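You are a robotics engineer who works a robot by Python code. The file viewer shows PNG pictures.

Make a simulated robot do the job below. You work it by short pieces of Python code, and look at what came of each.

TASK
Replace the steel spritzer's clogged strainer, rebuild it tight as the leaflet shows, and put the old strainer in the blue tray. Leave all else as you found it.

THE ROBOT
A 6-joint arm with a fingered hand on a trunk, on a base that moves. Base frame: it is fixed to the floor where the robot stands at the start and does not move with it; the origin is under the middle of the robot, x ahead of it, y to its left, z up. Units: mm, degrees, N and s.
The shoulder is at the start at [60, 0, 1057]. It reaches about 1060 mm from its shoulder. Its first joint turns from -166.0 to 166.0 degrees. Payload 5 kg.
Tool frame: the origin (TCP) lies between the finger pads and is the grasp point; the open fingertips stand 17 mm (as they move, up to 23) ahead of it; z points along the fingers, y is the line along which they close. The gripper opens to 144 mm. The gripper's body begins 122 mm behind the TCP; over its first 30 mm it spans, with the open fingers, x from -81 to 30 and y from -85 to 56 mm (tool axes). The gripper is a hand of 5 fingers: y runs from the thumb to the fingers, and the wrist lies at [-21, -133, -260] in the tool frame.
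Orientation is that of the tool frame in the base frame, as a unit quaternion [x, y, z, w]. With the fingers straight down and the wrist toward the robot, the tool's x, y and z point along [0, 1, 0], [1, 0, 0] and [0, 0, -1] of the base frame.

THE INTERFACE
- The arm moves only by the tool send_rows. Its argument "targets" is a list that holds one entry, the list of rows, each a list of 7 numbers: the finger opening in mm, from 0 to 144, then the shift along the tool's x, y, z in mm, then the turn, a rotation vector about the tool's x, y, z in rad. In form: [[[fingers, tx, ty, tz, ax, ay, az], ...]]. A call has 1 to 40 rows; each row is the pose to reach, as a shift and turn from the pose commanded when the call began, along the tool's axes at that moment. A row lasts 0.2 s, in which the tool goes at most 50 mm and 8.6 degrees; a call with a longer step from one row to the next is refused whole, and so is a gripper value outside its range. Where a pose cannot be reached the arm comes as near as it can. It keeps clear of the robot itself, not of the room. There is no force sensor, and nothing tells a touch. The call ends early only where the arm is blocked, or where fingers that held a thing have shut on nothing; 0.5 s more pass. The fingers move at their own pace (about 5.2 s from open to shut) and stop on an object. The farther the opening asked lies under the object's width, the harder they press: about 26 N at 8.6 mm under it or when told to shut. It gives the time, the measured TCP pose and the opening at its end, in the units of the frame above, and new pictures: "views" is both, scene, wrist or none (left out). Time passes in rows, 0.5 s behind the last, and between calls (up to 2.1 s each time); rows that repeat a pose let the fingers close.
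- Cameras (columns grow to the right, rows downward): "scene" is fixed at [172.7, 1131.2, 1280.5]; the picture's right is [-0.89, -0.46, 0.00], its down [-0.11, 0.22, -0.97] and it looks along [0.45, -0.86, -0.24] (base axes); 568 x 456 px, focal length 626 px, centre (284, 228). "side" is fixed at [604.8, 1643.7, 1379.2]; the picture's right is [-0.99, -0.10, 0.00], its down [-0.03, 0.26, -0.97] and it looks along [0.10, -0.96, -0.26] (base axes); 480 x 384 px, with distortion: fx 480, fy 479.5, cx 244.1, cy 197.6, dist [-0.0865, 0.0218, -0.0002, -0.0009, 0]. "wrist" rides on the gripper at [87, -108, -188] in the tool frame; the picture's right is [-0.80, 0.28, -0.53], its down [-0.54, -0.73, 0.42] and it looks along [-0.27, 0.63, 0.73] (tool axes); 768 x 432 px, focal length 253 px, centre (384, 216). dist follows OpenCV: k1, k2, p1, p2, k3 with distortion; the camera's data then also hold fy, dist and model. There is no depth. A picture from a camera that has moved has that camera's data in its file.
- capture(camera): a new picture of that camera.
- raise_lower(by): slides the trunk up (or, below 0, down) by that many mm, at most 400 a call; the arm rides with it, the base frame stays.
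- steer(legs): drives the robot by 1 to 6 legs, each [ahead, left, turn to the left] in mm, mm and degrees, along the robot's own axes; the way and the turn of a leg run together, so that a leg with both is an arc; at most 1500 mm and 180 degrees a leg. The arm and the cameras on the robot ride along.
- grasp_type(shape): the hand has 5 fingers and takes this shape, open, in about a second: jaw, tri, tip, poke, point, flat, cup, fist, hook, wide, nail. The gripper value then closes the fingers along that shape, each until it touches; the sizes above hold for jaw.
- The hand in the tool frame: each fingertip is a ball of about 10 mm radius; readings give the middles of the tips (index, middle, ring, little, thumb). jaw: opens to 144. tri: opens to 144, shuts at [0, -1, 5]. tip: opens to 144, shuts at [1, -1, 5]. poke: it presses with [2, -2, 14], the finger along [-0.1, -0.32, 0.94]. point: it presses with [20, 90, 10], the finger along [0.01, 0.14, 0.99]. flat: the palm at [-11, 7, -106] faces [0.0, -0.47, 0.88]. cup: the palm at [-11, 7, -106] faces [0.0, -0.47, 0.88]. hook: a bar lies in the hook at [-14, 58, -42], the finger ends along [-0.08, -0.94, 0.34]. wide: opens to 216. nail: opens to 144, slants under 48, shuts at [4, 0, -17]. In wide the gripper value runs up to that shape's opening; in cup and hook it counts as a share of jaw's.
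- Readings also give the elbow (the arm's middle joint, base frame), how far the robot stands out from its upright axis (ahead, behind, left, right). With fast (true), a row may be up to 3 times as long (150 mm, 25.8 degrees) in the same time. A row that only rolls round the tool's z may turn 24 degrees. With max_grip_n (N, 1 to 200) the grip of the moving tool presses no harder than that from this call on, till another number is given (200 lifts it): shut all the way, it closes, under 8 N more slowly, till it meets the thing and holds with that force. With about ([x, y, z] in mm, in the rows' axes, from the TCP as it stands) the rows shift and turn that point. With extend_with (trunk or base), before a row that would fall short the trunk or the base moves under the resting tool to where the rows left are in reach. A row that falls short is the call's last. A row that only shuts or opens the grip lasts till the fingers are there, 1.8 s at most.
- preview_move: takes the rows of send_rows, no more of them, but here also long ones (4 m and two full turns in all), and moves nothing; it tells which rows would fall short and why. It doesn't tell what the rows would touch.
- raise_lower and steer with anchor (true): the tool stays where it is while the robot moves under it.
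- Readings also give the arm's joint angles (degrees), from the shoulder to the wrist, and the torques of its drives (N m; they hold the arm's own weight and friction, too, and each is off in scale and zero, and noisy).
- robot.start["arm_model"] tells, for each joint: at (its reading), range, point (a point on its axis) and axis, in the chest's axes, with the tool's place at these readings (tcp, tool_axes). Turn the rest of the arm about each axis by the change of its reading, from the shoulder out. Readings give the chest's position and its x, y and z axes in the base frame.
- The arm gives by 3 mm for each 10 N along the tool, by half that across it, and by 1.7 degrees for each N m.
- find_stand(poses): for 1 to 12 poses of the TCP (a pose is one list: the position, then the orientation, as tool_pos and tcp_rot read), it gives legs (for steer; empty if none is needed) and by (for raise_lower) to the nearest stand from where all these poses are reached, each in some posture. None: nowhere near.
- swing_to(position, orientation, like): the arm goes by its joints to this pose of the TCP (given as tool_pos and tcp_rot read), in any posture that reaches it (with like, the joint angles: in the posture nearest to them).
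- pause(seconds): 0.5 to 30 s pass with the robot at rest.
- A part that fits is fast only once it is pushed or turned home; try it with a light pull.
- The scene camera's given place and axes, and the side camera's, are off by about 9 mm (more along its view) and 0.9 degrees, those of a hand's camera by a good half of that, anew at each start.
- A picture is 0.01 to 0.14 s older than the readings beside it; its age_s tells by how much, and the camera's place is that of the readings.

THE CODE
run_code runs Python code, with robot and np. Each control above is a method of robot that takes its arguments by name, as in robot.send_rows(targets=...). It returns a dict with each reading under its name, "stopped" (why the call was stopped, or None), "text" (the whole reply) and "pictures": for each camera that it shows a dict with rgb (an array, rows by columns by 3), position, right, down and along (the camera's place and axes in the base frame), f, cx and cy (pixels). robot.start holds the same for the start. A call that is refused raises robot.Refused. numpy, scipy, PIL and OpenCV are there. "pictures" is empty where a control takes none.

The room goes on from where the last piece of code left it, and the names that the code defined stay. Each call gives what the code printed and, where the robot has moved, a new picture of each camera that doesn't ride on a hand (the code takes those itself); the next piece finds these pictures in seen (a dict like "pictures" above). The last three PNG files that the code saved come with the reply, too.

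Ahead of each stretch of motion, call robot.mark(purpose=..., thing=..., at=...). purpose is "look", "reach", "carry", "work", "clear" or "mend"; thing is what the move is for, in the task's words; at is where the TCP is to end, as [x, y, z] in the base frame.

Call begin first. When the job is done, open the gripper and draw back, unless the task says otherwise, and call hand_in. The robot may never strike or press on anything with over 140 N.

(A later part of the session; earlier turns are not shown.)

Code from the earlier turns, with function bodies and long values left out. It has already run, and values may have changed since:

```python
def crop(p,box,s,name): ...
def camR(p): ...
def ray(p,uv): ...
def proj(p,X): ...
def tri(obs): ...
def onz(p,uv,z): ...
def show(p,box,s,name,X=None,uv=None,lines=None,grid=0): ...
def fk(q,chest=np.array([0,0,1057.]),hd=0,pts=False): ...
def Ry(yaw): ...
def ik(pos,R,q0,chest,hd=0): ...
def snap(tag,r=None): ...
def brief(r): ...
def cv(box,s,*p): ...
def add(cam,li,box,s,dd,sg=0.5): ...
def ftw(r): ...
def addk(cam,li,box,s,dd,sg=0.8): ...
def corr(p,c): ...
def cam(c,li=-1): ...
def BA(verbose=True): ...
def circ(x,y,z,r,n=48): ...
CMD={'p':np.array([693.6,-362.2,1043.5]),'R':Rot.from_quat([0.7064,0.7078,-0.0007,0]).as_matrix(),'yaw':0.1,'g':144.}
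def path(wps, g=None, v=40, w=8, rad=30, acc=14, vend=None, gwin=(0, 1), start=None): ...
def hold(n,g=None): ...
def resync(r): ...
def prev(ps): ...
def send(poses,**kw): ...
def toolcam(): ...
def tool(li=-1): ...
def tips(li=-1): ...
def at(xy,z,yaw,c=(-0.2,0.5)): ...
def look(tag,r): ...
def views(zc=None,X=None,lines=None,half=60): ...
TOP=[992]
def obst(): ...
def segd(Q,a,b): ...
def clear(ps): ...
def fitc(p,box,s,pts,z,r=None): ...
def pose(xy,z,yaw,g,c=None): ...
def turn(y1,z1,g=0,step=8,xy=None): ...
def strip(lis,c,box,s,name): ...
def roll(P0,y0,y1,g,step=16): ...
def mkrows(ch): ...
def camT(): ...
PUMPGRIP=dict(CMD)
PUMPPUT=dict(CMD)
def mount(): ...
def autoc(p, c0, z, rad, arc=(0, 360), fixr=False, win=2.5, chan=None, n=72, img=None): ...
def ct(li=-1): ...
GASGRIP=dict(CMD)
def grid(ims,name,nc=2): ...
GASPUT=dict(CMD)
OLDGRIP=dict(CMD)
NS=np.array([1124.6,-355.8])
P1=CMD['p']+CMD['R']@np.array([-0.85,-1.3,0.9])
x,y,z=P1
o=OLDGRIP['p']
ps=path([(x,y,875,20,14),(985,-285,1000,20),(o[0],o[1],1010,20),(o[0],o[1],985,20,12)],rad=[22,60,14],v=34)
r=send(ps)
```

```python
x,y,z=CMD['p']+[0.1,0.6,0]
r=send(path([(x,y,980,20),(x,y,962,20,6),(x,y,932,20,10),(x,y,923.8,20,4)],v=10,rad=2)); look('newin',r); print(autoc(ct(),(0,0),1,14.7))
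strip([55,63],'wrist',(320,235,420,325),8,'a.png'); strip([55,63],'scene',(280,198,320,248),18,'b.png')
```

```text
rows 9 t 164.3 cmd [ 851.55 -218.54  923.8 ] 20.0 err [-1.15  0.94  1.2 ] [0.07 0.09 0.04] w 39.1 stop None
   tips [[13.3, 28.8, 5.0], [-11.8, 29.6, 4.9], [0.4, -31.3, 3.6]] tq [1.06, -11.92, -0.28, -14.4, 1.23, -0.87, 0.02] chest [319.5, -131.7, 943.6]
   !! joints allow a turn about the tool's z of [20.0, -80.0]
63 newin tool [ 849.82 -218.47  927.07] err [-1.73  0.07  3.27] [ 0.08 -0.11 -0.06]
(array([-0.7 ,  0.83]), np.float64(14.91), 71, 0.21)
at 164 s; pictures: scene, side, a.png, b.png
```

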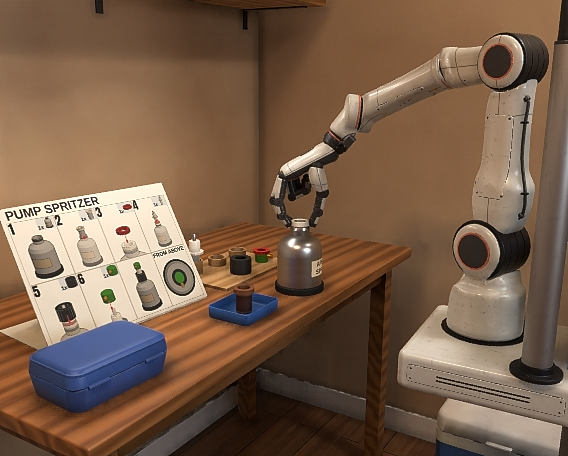

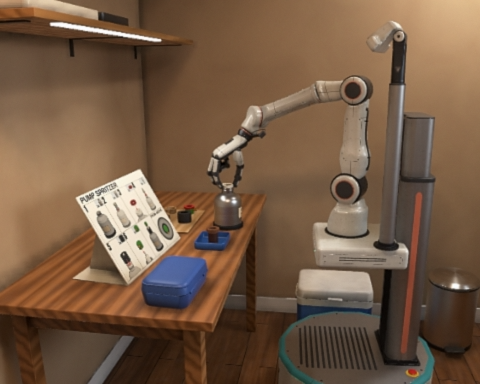

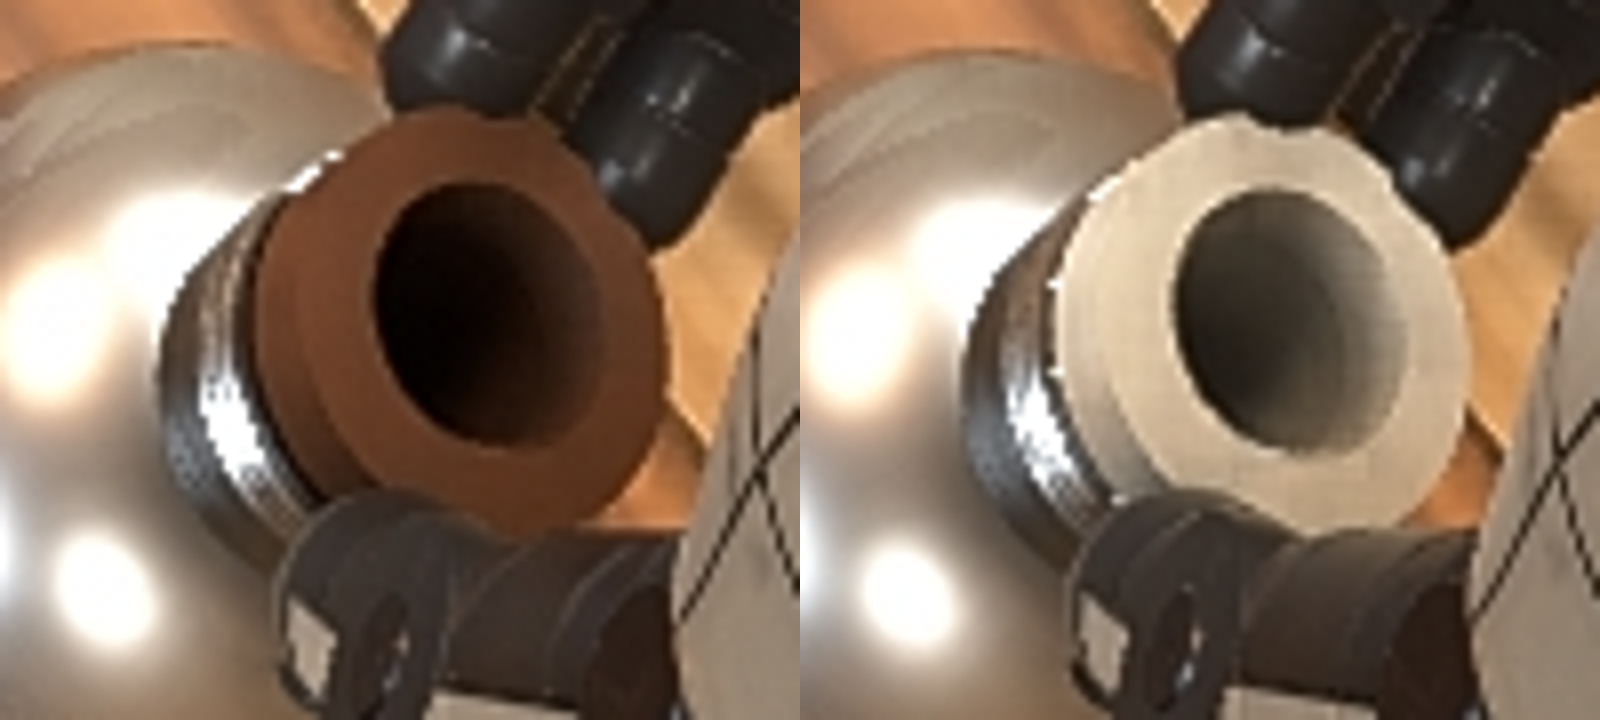

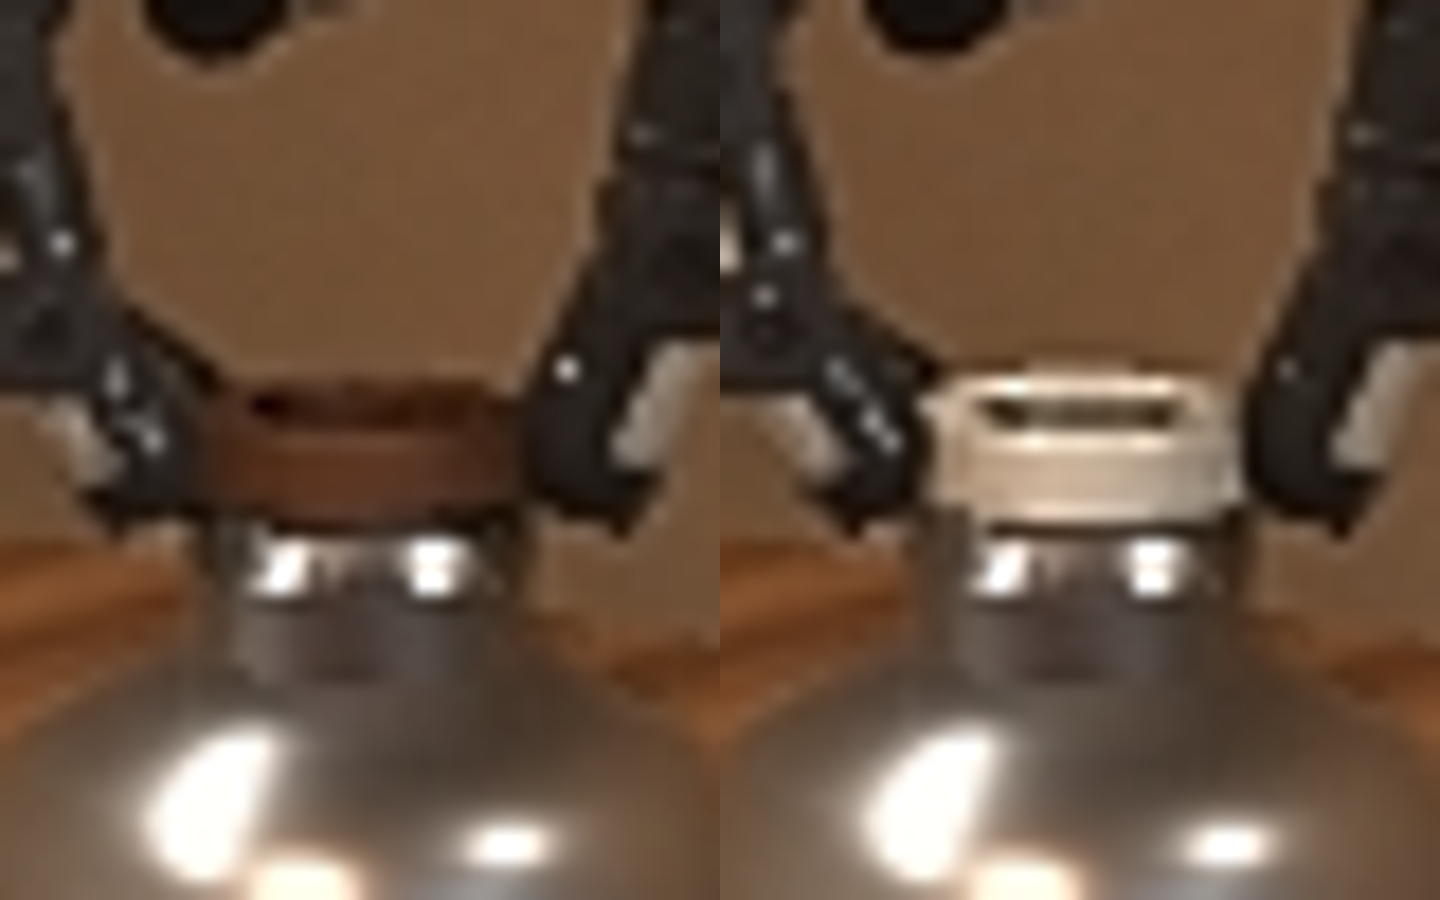

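```python
robot.mark(purpose='clear',thing='new strainer',at=list(CMD['p']))
P1=CMD['p']+[0,0,1.5]
r=send([(P1,20,62),(P1,20,62),(P1,20,62)]); look('newrel',r); assert r['gripper_width']>55
print(autoc(ct(),(0,0),1,14.7))
x,y,z=CMD['p']; g=GASPUT['p']+GASPUT['R']@np.array([-0.4,-0.4,0.6])
ps=path([(x,y,978,20,20),(935,-275,975,38),(g[0],g[1],865,55),(g[0],g[1],g[2],55,16)],rad=[26,50,35],v=36)
clear(ps)
robot.mark(purpose='reach',thing='spritzer gasket',at=list(g))
r=send(ps); look('gaspre3',r)
views(790,half=30,X=tips()[[0,1,4]]); print(autoc(ct(),(0,0),1.5,13.4))
strip([63,64],'wrist',(320,235,420,325),6,'c.png')
```

```text
rows 3 t 165.4 cmd [ 851.55 -218.54  925.3 ] 20 err [ 0.55 -0.46 -0.4 ] [0.07 0.09 0.04] w 58.0 stop None
   tips [[13.6, 40.2, 6.9], [-12.0, 39.9, 5.8], [0.4, -41.5, 3.9]] tq [1.23, -14.77, -0.21, -16.78, 1.72, -0.26, 0.14] chest [320.1, -131.8, 943.4]
   !! joints allow a turn about the tool's z of [20.0, -80.0]
64 newrel tool [ 850.31 -218.66  924.07] err [-1.24 -0.11 -1.23] [0.13 0.09 0.01]
(array([-0.77,  0.79]), np.float64(15.03), 72, 0.24)
n 16 min q6 54 {('ring', 'bottle'): (59, 0), ('thumb', 'bottle'): (18, 0)}
rows 16 t 169.5 cmd [1037.27 -348.64  795.6 ] 55.0 err [-0.87 -0.36 -1.3 ] [0.03 0.11 0.09] w 61.8 stop None
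   tips [[13.6, 40.2, 6.9], [-11.8, 41.9, 4.9], [0.5, -43.0, 4.1]] tq [0.72, -34.08, -0.22, -15.24, 2.43, 1.13, 0.14] chest [321.0, -132.0, 945.5]
   !! joints allow a turn about the tool's z of [60.0, -30.0]
65 gaspre3 tool [1037.27 -348.71  795.22] err [ 0.01 -0.07 -0.38] [ 0.08  0.05 -0.04]
(array([-1.35,  1.49]), np.float64(13.48), 72, 0.13)
at 170 s; pictures: scene, side, a.png, b.png, c.png
```

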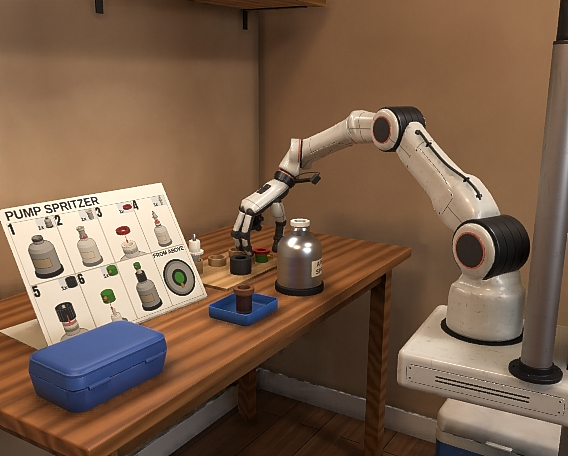

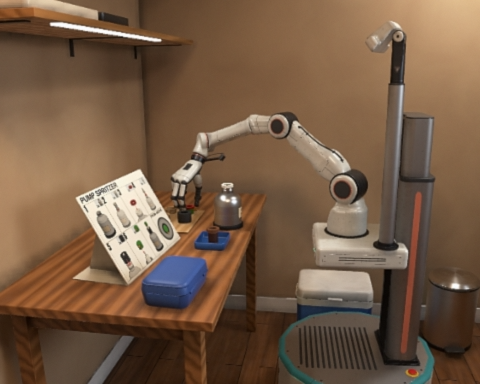

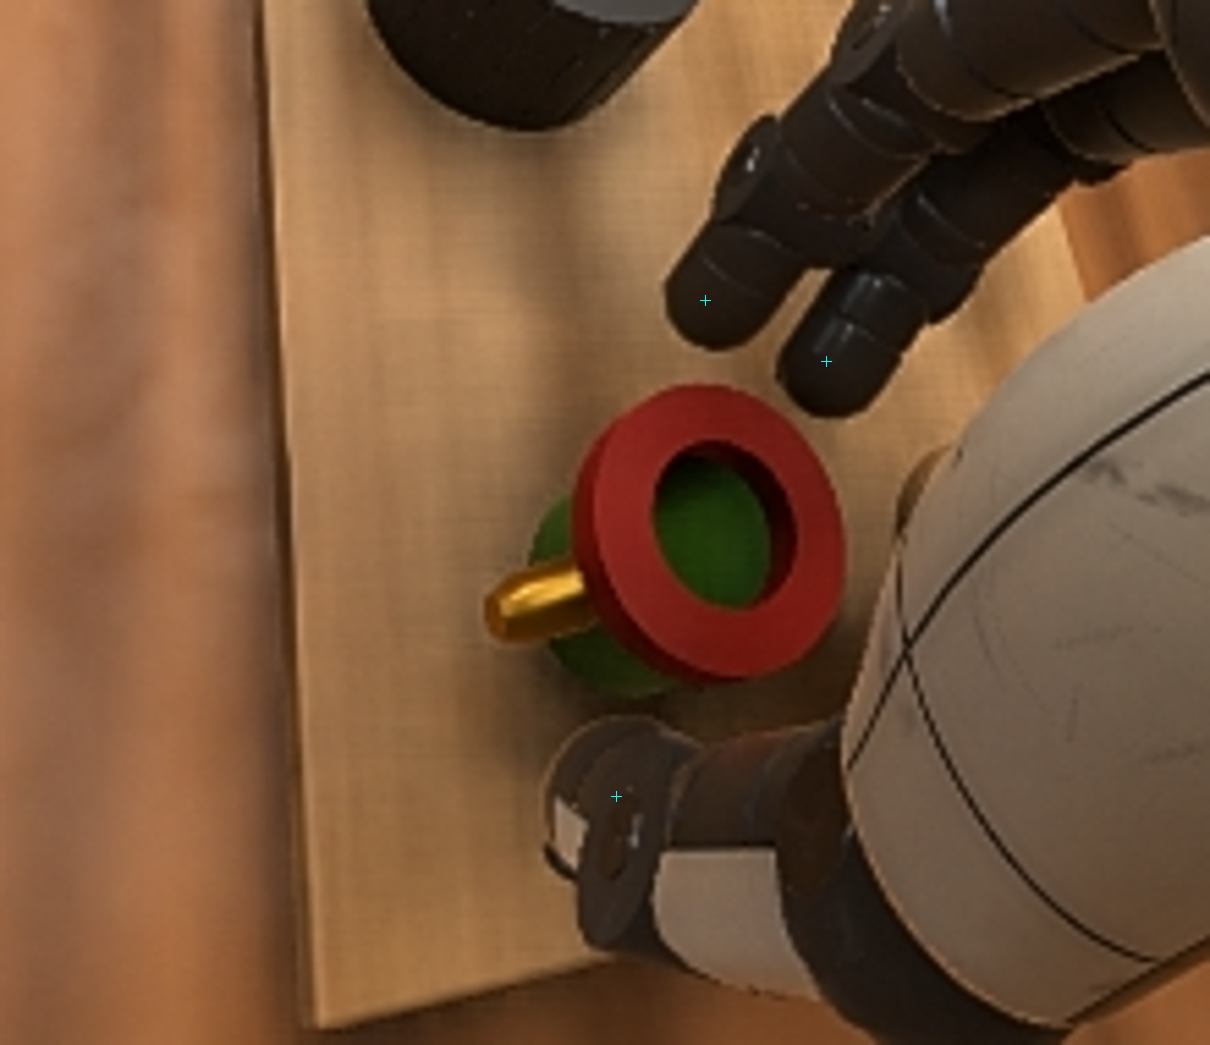

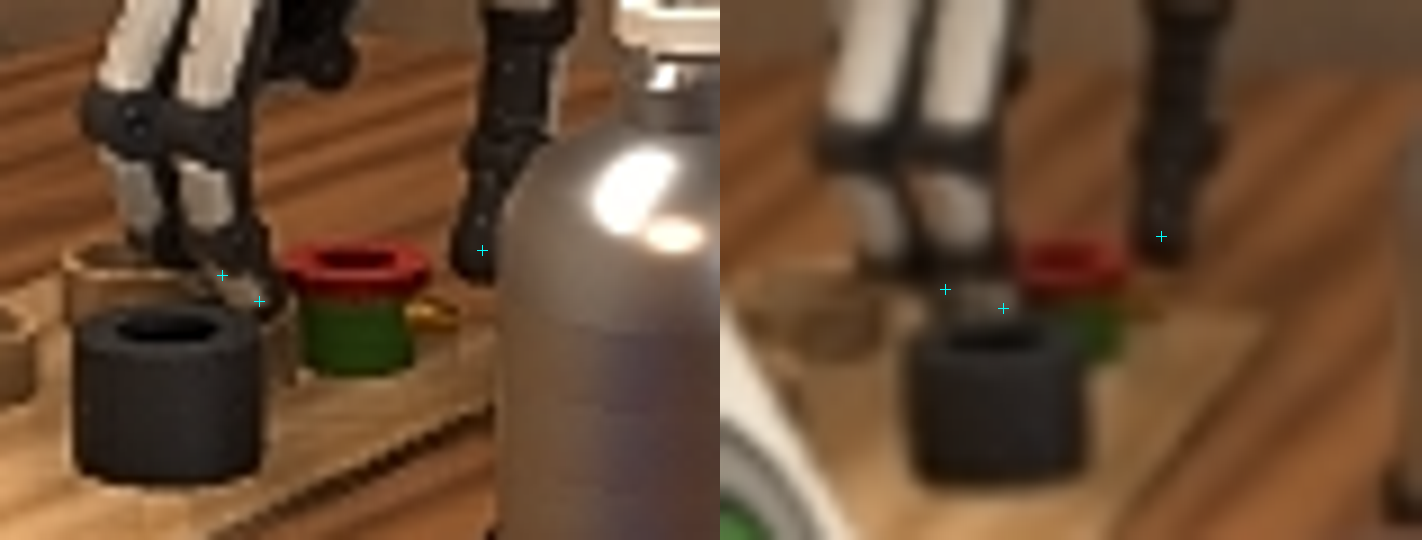

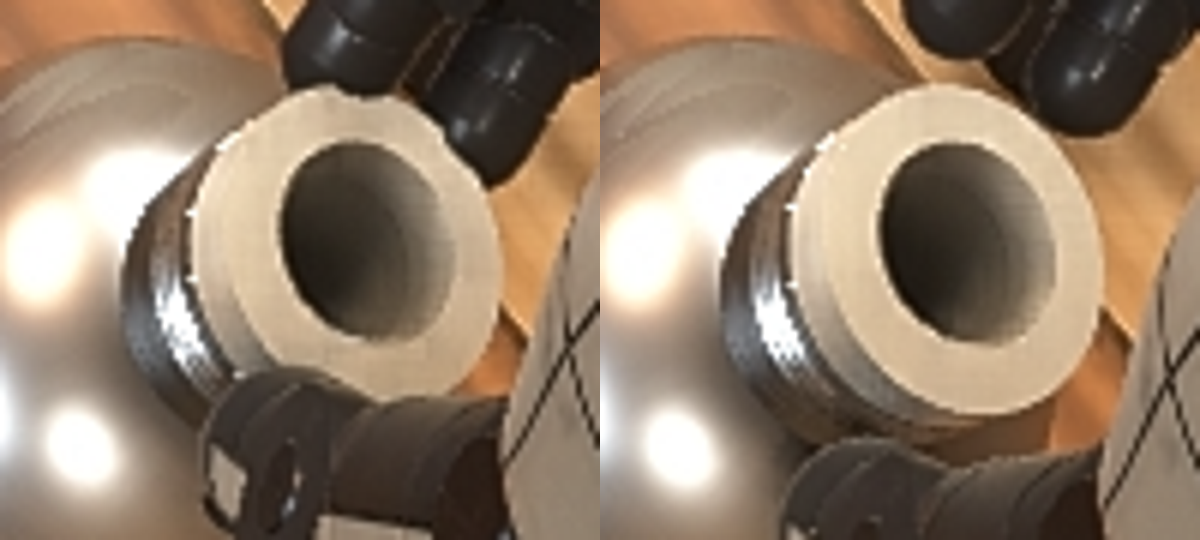

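```python
P1=CMD['p']+CMD['R']@np.array([-0.7,0.7,-0.7])
r=send([(P1,55,52),(P1,55,0),(P1,55,0)],max_grip_n=8); look('gasgrip2',r); res=autoc(ct(),(0,0),1.5,13.4); print(res)
assert 34<r['gripper_width']<43 and np.linalg.norm(res[0])<2
robot.mark(purpose='carry',thing='spritzer gasket',at=[851,-218,935])
x,y,z=P1; o=GASGRIP['p']; TOP[0]=925
ps=path([(x,y,850,55,14),(940,-280,972,55),(o[0],o[1],975,55),(o[0],o[1],941,55,12)],rad=[24,50,20],v=32)
clear(ps)
r=send(ps); look('gasover2',r); print(autoc(ct(),(0,0),1.5,13.4))
strip([49,67],'wrist',(320,235,420,325),8,'a.png'); strip([49,67],'scene',(280,198,320,248),18,'b.png')
```

```text
rows 3 t 171.6 cmd [1038.24 -348.47  796.3 ] 55 err [-1.04 -1.23 -0.4 ] [0.03 0.11 0.09] w 38.7 stop None
   tips [[12.9, 28.9, 6.0], [-11.9, 29.4, 4.2], [0.1, -31.7, 3.9]] tq [1.0, -33.81, -0.56, -15.54, 2.29, 1.24, 0.19] chest [321.1, -132.0, 945.5]
   !! joints allow a turn about the tool's z of [60.0, -30.0]
66 gasgrip2 tool [1037.68 -349.1   797.32] err [-0.57 -0.63  1.02] [0.08 0.01 0.01]
(array([-0.01,  0.46]), np.float64(13.39), 72, 0.13)
n 16 min q6 83 {('thumb', 'bottle'): (25, 15)}
rows 16 t 175.2 cmd [ 850.89 -218.36  941.  ] 55.0 err [-0.59 -0.24  0.  ] [0.03 0.11 0.09] w 39.4 stop None
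   tips [[12.9, 28.9, 6.0], [-11.9, 29.4, 4.2], [0.1, -31.7, 3.9]] tq [0.99, -19.31, -0.04, -15.64, 2.37, 1.16, 0.17] chest [320.1, -132.0, 944.5]
   !! joints allow a turn about the tool's z of [60.0, -50.0]
67 gasover2 tool [ 850.09 -218.46  940.9 ] err [-0.79 -0.1  -0.1 ] [0.19 0.18 0.05]
(array([0.02, 0.57]), np.float64(13.46), 72, 0.22)
at 175 s; pictures: scene, side, a.png, b.png
```

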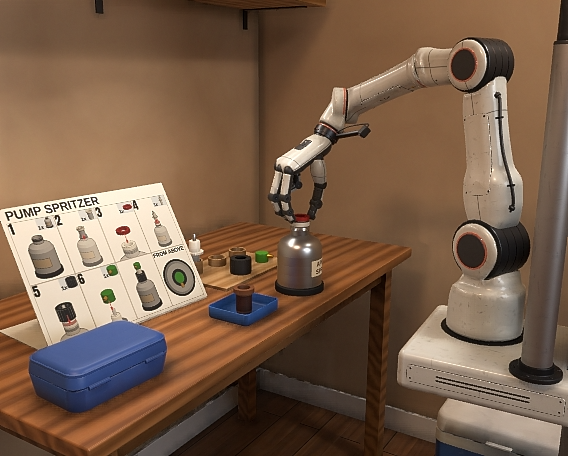

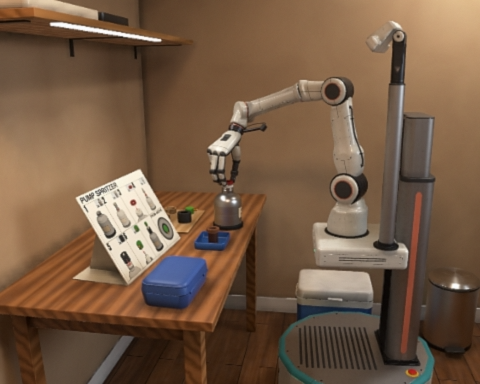

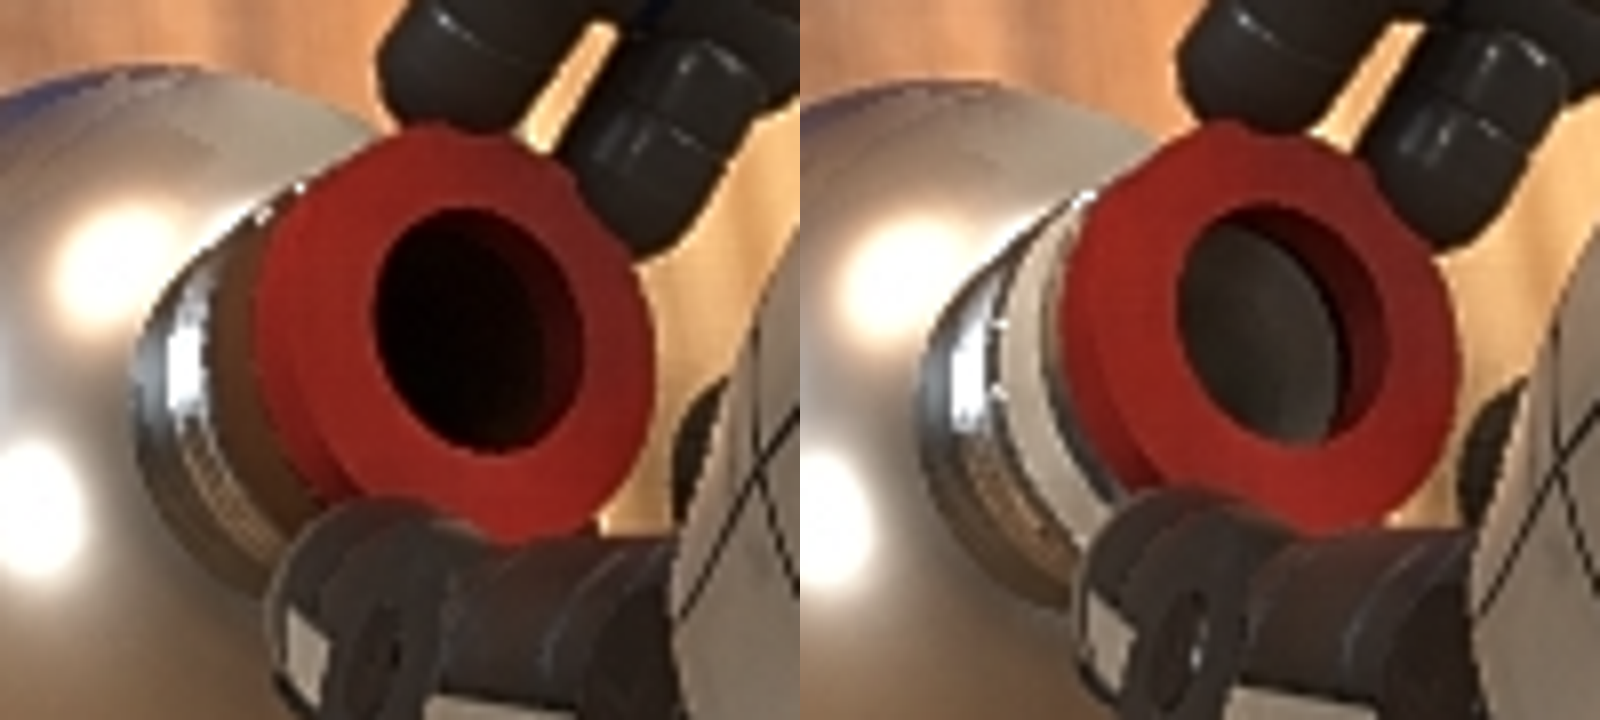

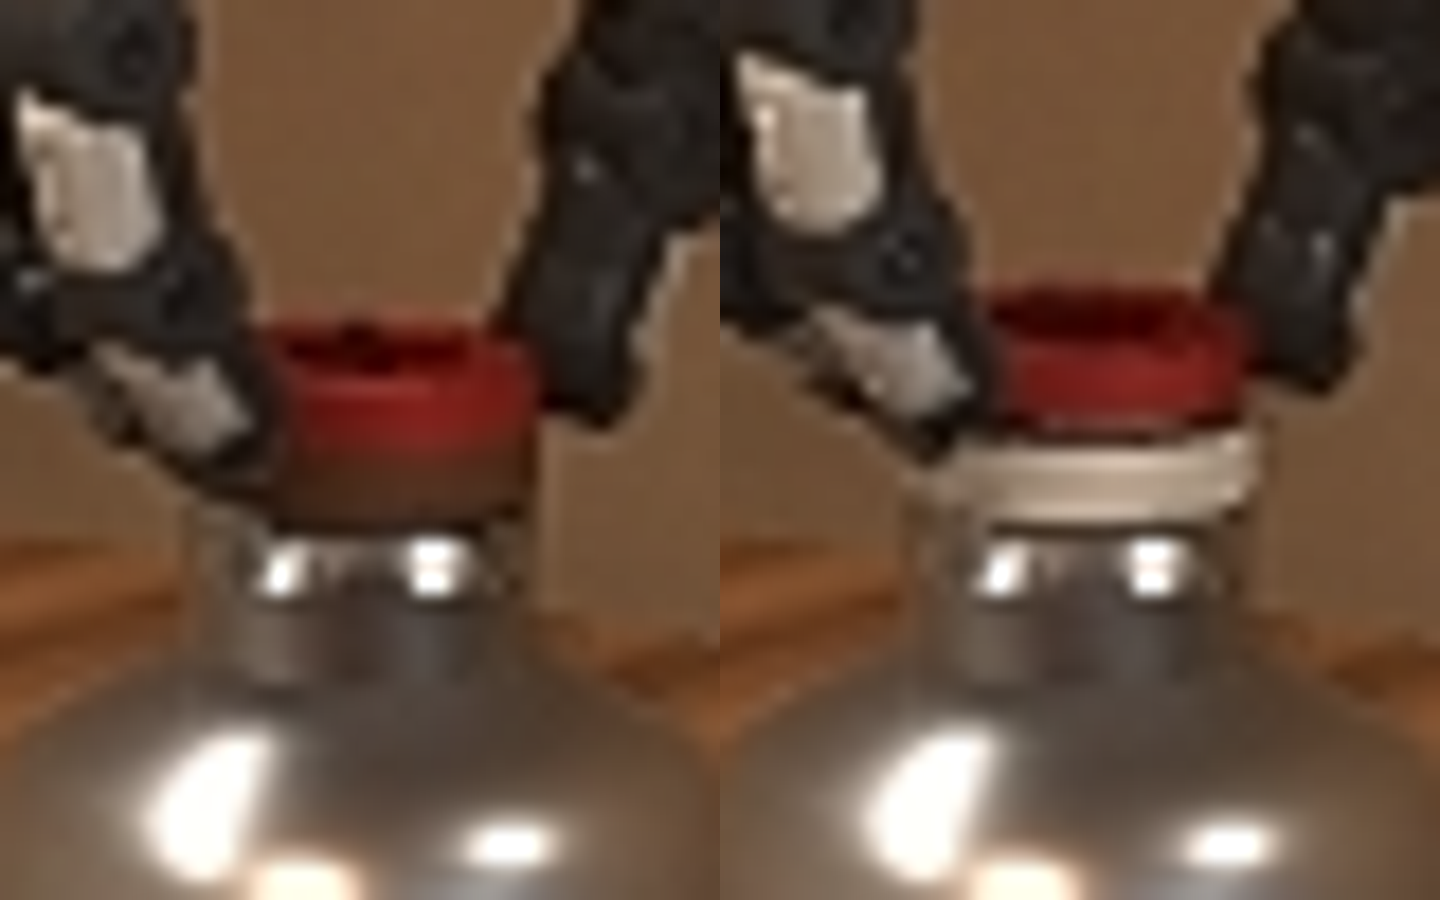

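```python
a=autoc(ct(67),(0,0),25,23.5,arc=(-75,15),fixr=True,win=1.5); print(a)
b=autoc(ct(64),(-0.3,0.2),10.5,23.5,arc=(-75,15),fixr=True,win=1.5); print(b,autoc(ct(64),(0,0),0,14.9))
print(autoc(ct(67),(0,0),14.5,14.9,arc=(90,190),fixr=True,win=1.2))
show(ct(67),(335,240,410,315),13,'a.png',lines=[circ(0,0.55,zz,rr) for zz,rr in [(1.5,13.4),(9.5,23.3),(14.5,23.5),(14.5,14.9),(25,23.5)]])
```

```text
(array([-0.15,  0.61]), 23.5, 67, 0.08)
(array([-0.02, -0.08]), 23.5, 68, 0.14) (array([-0.31,  0.25]), np.float64(14.95), 72, 0.24)
(array([-0.29,  0.83]), 14.9, 72, 0.17)
at 175 s; pictures: a.png
```

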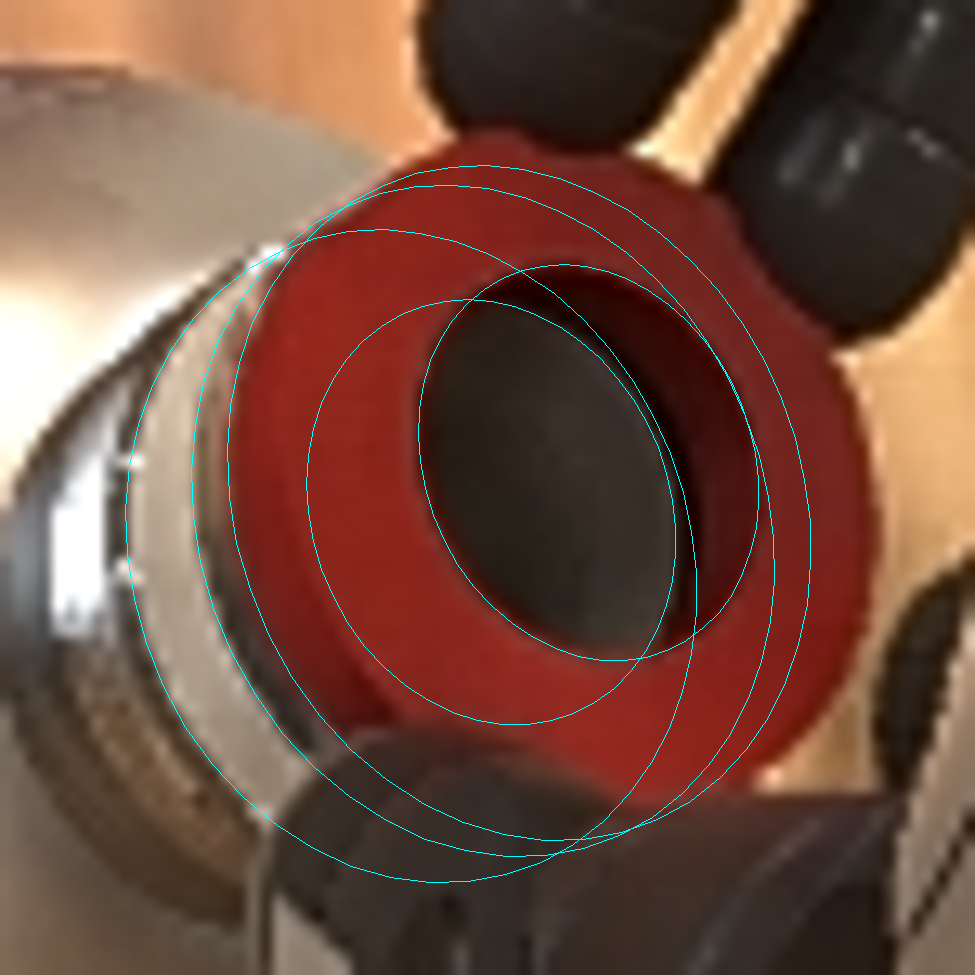

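```python
P1=CMD['p']+CMD['R']@np.array([-0.25,0.2,0])
r=send([(P1-[0,0,3.2],55,0),(P1-[0,0,5.8],55,0)]); look('gason',r)
g=autoc(ct(),(0,0),1.5,13.4); a=autoc(ct(),(0,0),20,23.5,arc=(-75,15),fixr=True,win=1.5); print(g,a)
assert np.linalg.norm(g[0]-a[0])<1.0
robot.mark(purpose='clear',thing='spritzer gasket',at=list(CMD['p']))
r=send(hold(2,60)); look('gasrel2',r)
g=autoc(ct(),(0,0),1.0,13.4); a=autoc(ct(),(0,0),19.5,23.5,arc=(-75,15),fixr=True,win=1.5); print(g,a)
strip([48,69],'wrist',(320,235,420,325),8,'a.png'); strip([48,69],'scene',(280,198,320,248),18,'b.png')
```

```text
rows 2 t 175.9 cmd [ 851.2  -218.34  935.2 ] 55 err [-0.   -1.76 -0.7 ] [0.14 0.07 0.09] w 39.4 stop None
   tips [[12.9, 28.9, 6.0], [-11.9, 29.4, 4.2], [0.1, -31.7, 3.9]] tq [1.63, -17.46, -0.36, -15.22, 2.06, 0.88, 0.08] chest [319.9, -131.9, 944.6]
   !! joints allow a turn about the tool's z of [60.0, -50.0]
68 gason tool [ 850.57 -217.77  936.35] err [-0.63  0.57  1.15] [ 0.06 -0.05  0.01]
(array([-0.17,  0.76]), np.float64(13.45), 72, 0.16) (array([ 0.12, -0.  ]), 23.5, 65, 0.08)
rows 2 t 177.5 cmd [ 851.2  -218.34  935.2 ] 55 err [ 0.4  -0.76  0.3 ] [0.03 0.11 0.09] w 59.8 stop None
   tips [[13.2, 40.5, 5.3], [-11.8, 40.3, 5.8], [-0.3, -40.8, 3.8]] tq [1.01, -18.48, -0.52, -15.33, 2.37, 1.11, 0.2] chest [320.0, -132.0, 944.5]
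   !! joints allow a turn about the tool's z of [60.0, -50.0]
69 gasrel2 tool [ 850.71 -218.01  935.87] err [-0.5   0.33  0.67] [ 0.02 -0.03  0.01]
(array([-0.18,  0.51]), np.float64(13.48), 72, 0.13) (array([0.32, 0.01]), 23.5, 70, 0.15)
at 178 s; pictures: scene, side, a.png, b.png
```

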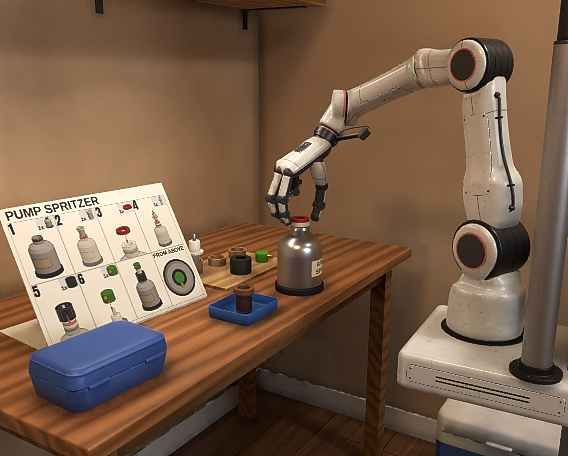

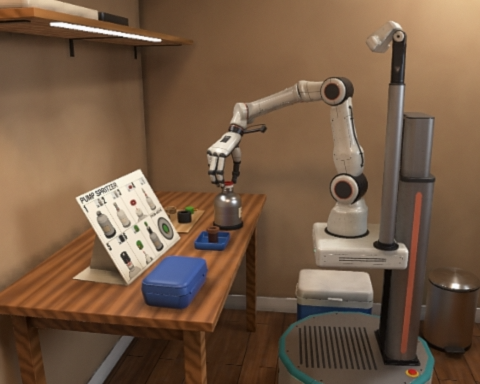

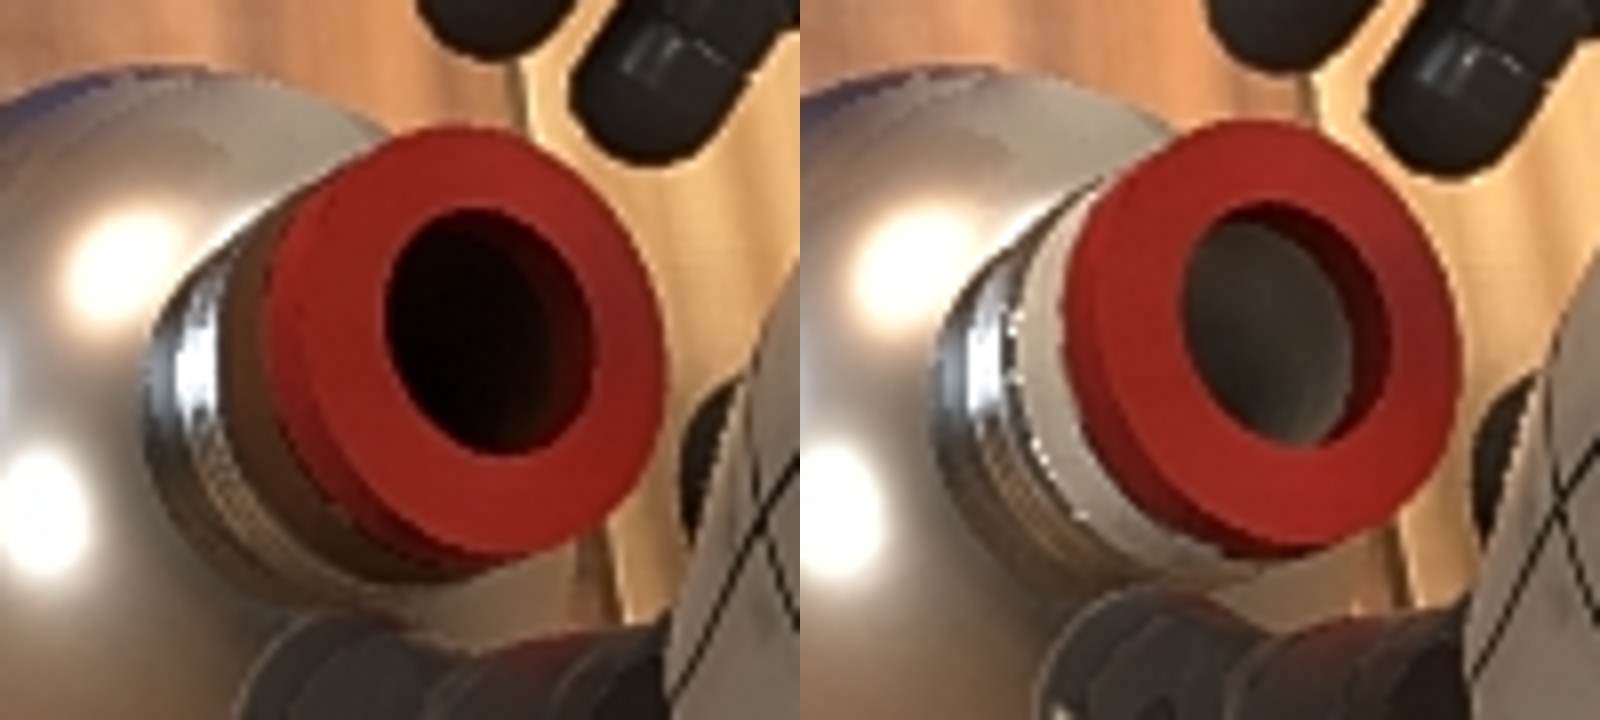

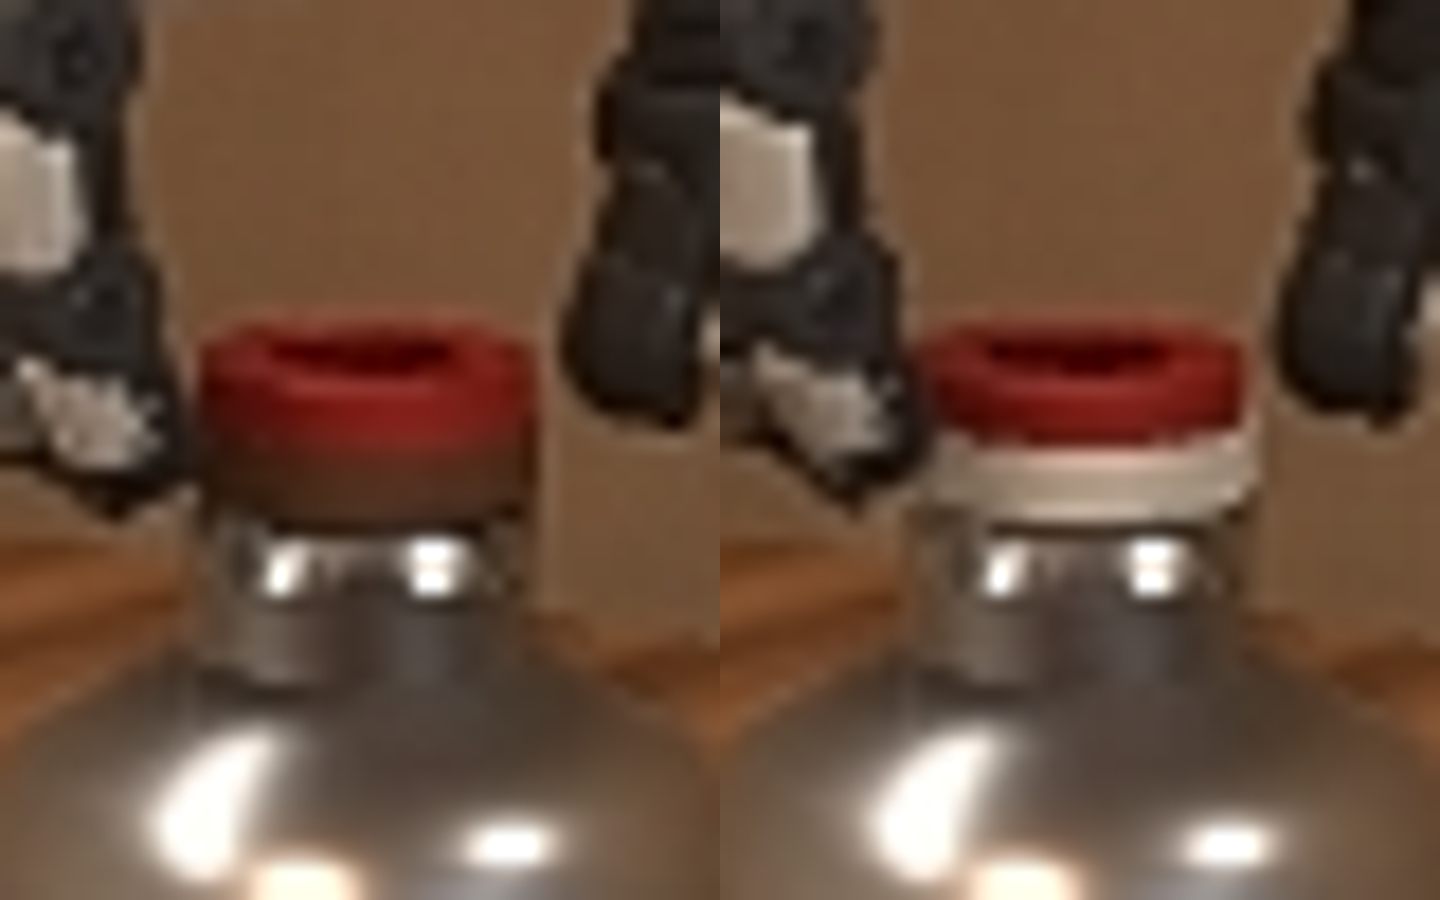

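```python
TOP[0]=943
x,y,z=CMD['p']; g=PUMPPUT['p']+[0,0,0.5]
ps=path([(x,y,990,55,20),(1000,-195,985,30),(g[0],g[1],930,12),(g[0],g[1],g[2],12,16)],rad=[26,60,30],v=36,g=50,gwin=(0.3,1))
clear(ps)
robot.mark(purpose='reach',thing='spritzer pump',at=list(g))
r=send(ps); look('pumppre2',r)
for li in (40,41,43,45,46,70): print(li,autoc(ct(li),(0,0.5),-7,13.5,arc=(-110,70),win=2),autoc(ct(li),(0,0.5),27.5,23.3,arc=(-60,30),fixr=True,win=2))
strip([40,46,70],'wrist',(330,240,420,330),6,'c.png')
```

```text
n 18 min q6 42 {('ring', 'bottle'): (46, 0), ('thumb', 'bottle'): (8, 0)}
rows 18 t 181.6 cmd [1134.75 -166.12  842.5 ] 12.0 err [ 0.85  0.42 -0.1 ] [-0.23 -0.11  0.02] w 51.0 stop None
   tips [[11.7, 35.4, 6.0], [-12.3, 34.3, 4.6], [0.4, -35.9, 4.4]] tq [0.9, -32.25, -0.55, -16.85, 0.89, -1.39, 0.18] chest [321.2, -131.6, 944.7]
   !! joints allow a turn about the tool's z of [100.0, -50.0]
70 pumppre2 tool [1134.98 -167.66  842.67] err [ 0.22 -1.54  0.17] [-0.24 -0.1   0.05]
40 (array([2.02, 0.84]), np.float64(12.67), 45, 0.25) (array([-0.89,  1.18]), 23.3, 72, 0.1)
41 (array([-1.6 ,  1.62]), np.float64(13.64), 65, 0.17) (array([-0.83,  0.97]), 23.3, 72, 0.1)
43 (array([2.49, 0.83]), np.float64(12.34), 49, 0.2) (array([-0.85,  0.92]), 23.3, 69, 0.12)
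45 (array([-1.32,  1.09]), np.float64(13.13), 67, 0.1) (array([-1.2 ,  0.77]), 23.3, 72, 0.1)
46 (array([1.26, 0.17]), np.float64(12.59), 52, 0.39) (array([-2.29,  1.01]), 23.3, 72, 0.11)
70 (array([-1.63,  1.49]), np.float64(13.08), 64, 0.18) (array([-1.03,  1.34]), 23.3, 72, 0.1)
at 182 s; pictures: scene, side, c.png
```

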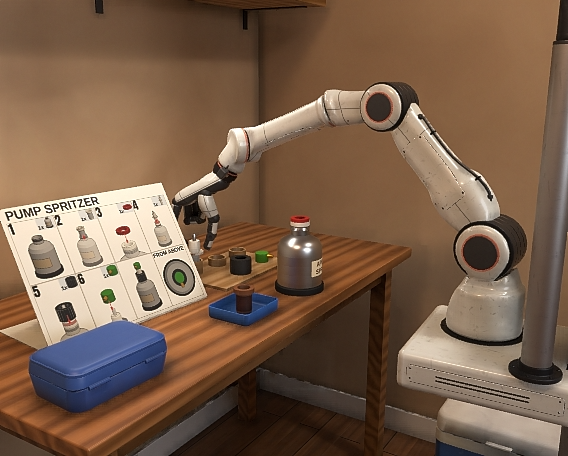

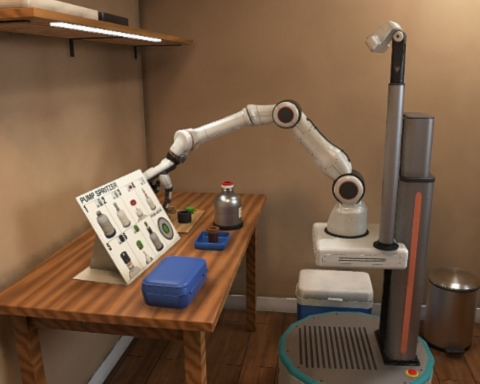

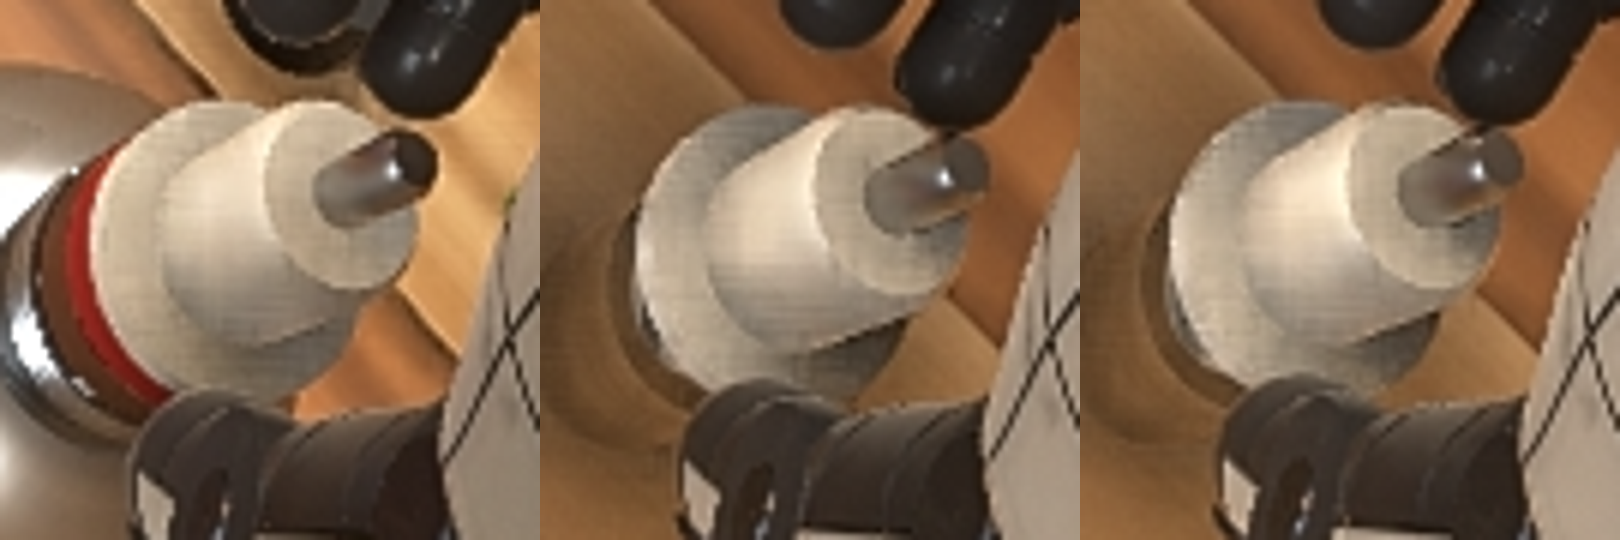

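```python
r=send(hold(2,0),max_grip_n=15); look('pumpgrip2',r); assert 17<r['gripper_width']<27
robot.mark(purpose='carry',thing='spritzer pump',at=[850,-218,961])
x,y,z=CMD['p']; o=PUMPGRIP['p']+[0.5,0,0]
ps=path([(x,y,915,12,12),(1000,-195,1045,14),(o[0],o[1],1052,15),(o[0],o[1],1024,15,12)],rad=[24,60,16],v=34)
clear(ps)
r=send(ps); look('pumpover2',r)
strip([43,72],'wrist',(305,245,410,335),7.5,'a.png'); strip([43,72],'scene',(280,165,320,235),14,'b.png')
```

```text
rows 2 t 183.7 cmd [1134.75 -166.12  842.5 ] 12.0 err [ 0.65  0.52 -0.4 ] [-0.23 -0.11  0.02] w 22.4 stop None
   tips [[12.4, 18.5, 6.0], [-13.2, 17.6, 5.0], [0.2, -24.4, 4.1]] tq [1.29, -32.74, -0.25, -17.96, 0.88, -1.26, 0.17] chest [321.2, -131.6, 944.7]
   !! joints allow a turn about the tool's z of [100.0, -50.0]
71 pumpgrip2 tool [1134.88 -167.49  842.31] err [ 0.13 -1.37 -0.19] [-0.25 -0.07  0.05]
n 19 min q6 43 {}
rows 19 t 188.4 cmd [ 850.53 -217.71 1024.  ] 15.0 err [-1.13 -0.99  0.5 ] [0.21 0.27 0.11] w 20.9 stop None
   tips [[11.4, 17.1, 5.6], [-12.2, 18.1, 5.8], [0.3, -24.4, 4.0]] tq [1.29, -14.24, -0.63, -18.38, 1.73, -0.56, 0.13] chest [320.1, -133.2, 943.8]
   !! joints allow a turn about the tool's z of [160.0, -80.0]
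72 pumpover2 tool [ 851.04 -218.21 1023.77] err [ 0.51 -0.5  -0.23] [0.16 0.2  0.07]
at 188 s; pictures: scene, side, a.png, b.png
```

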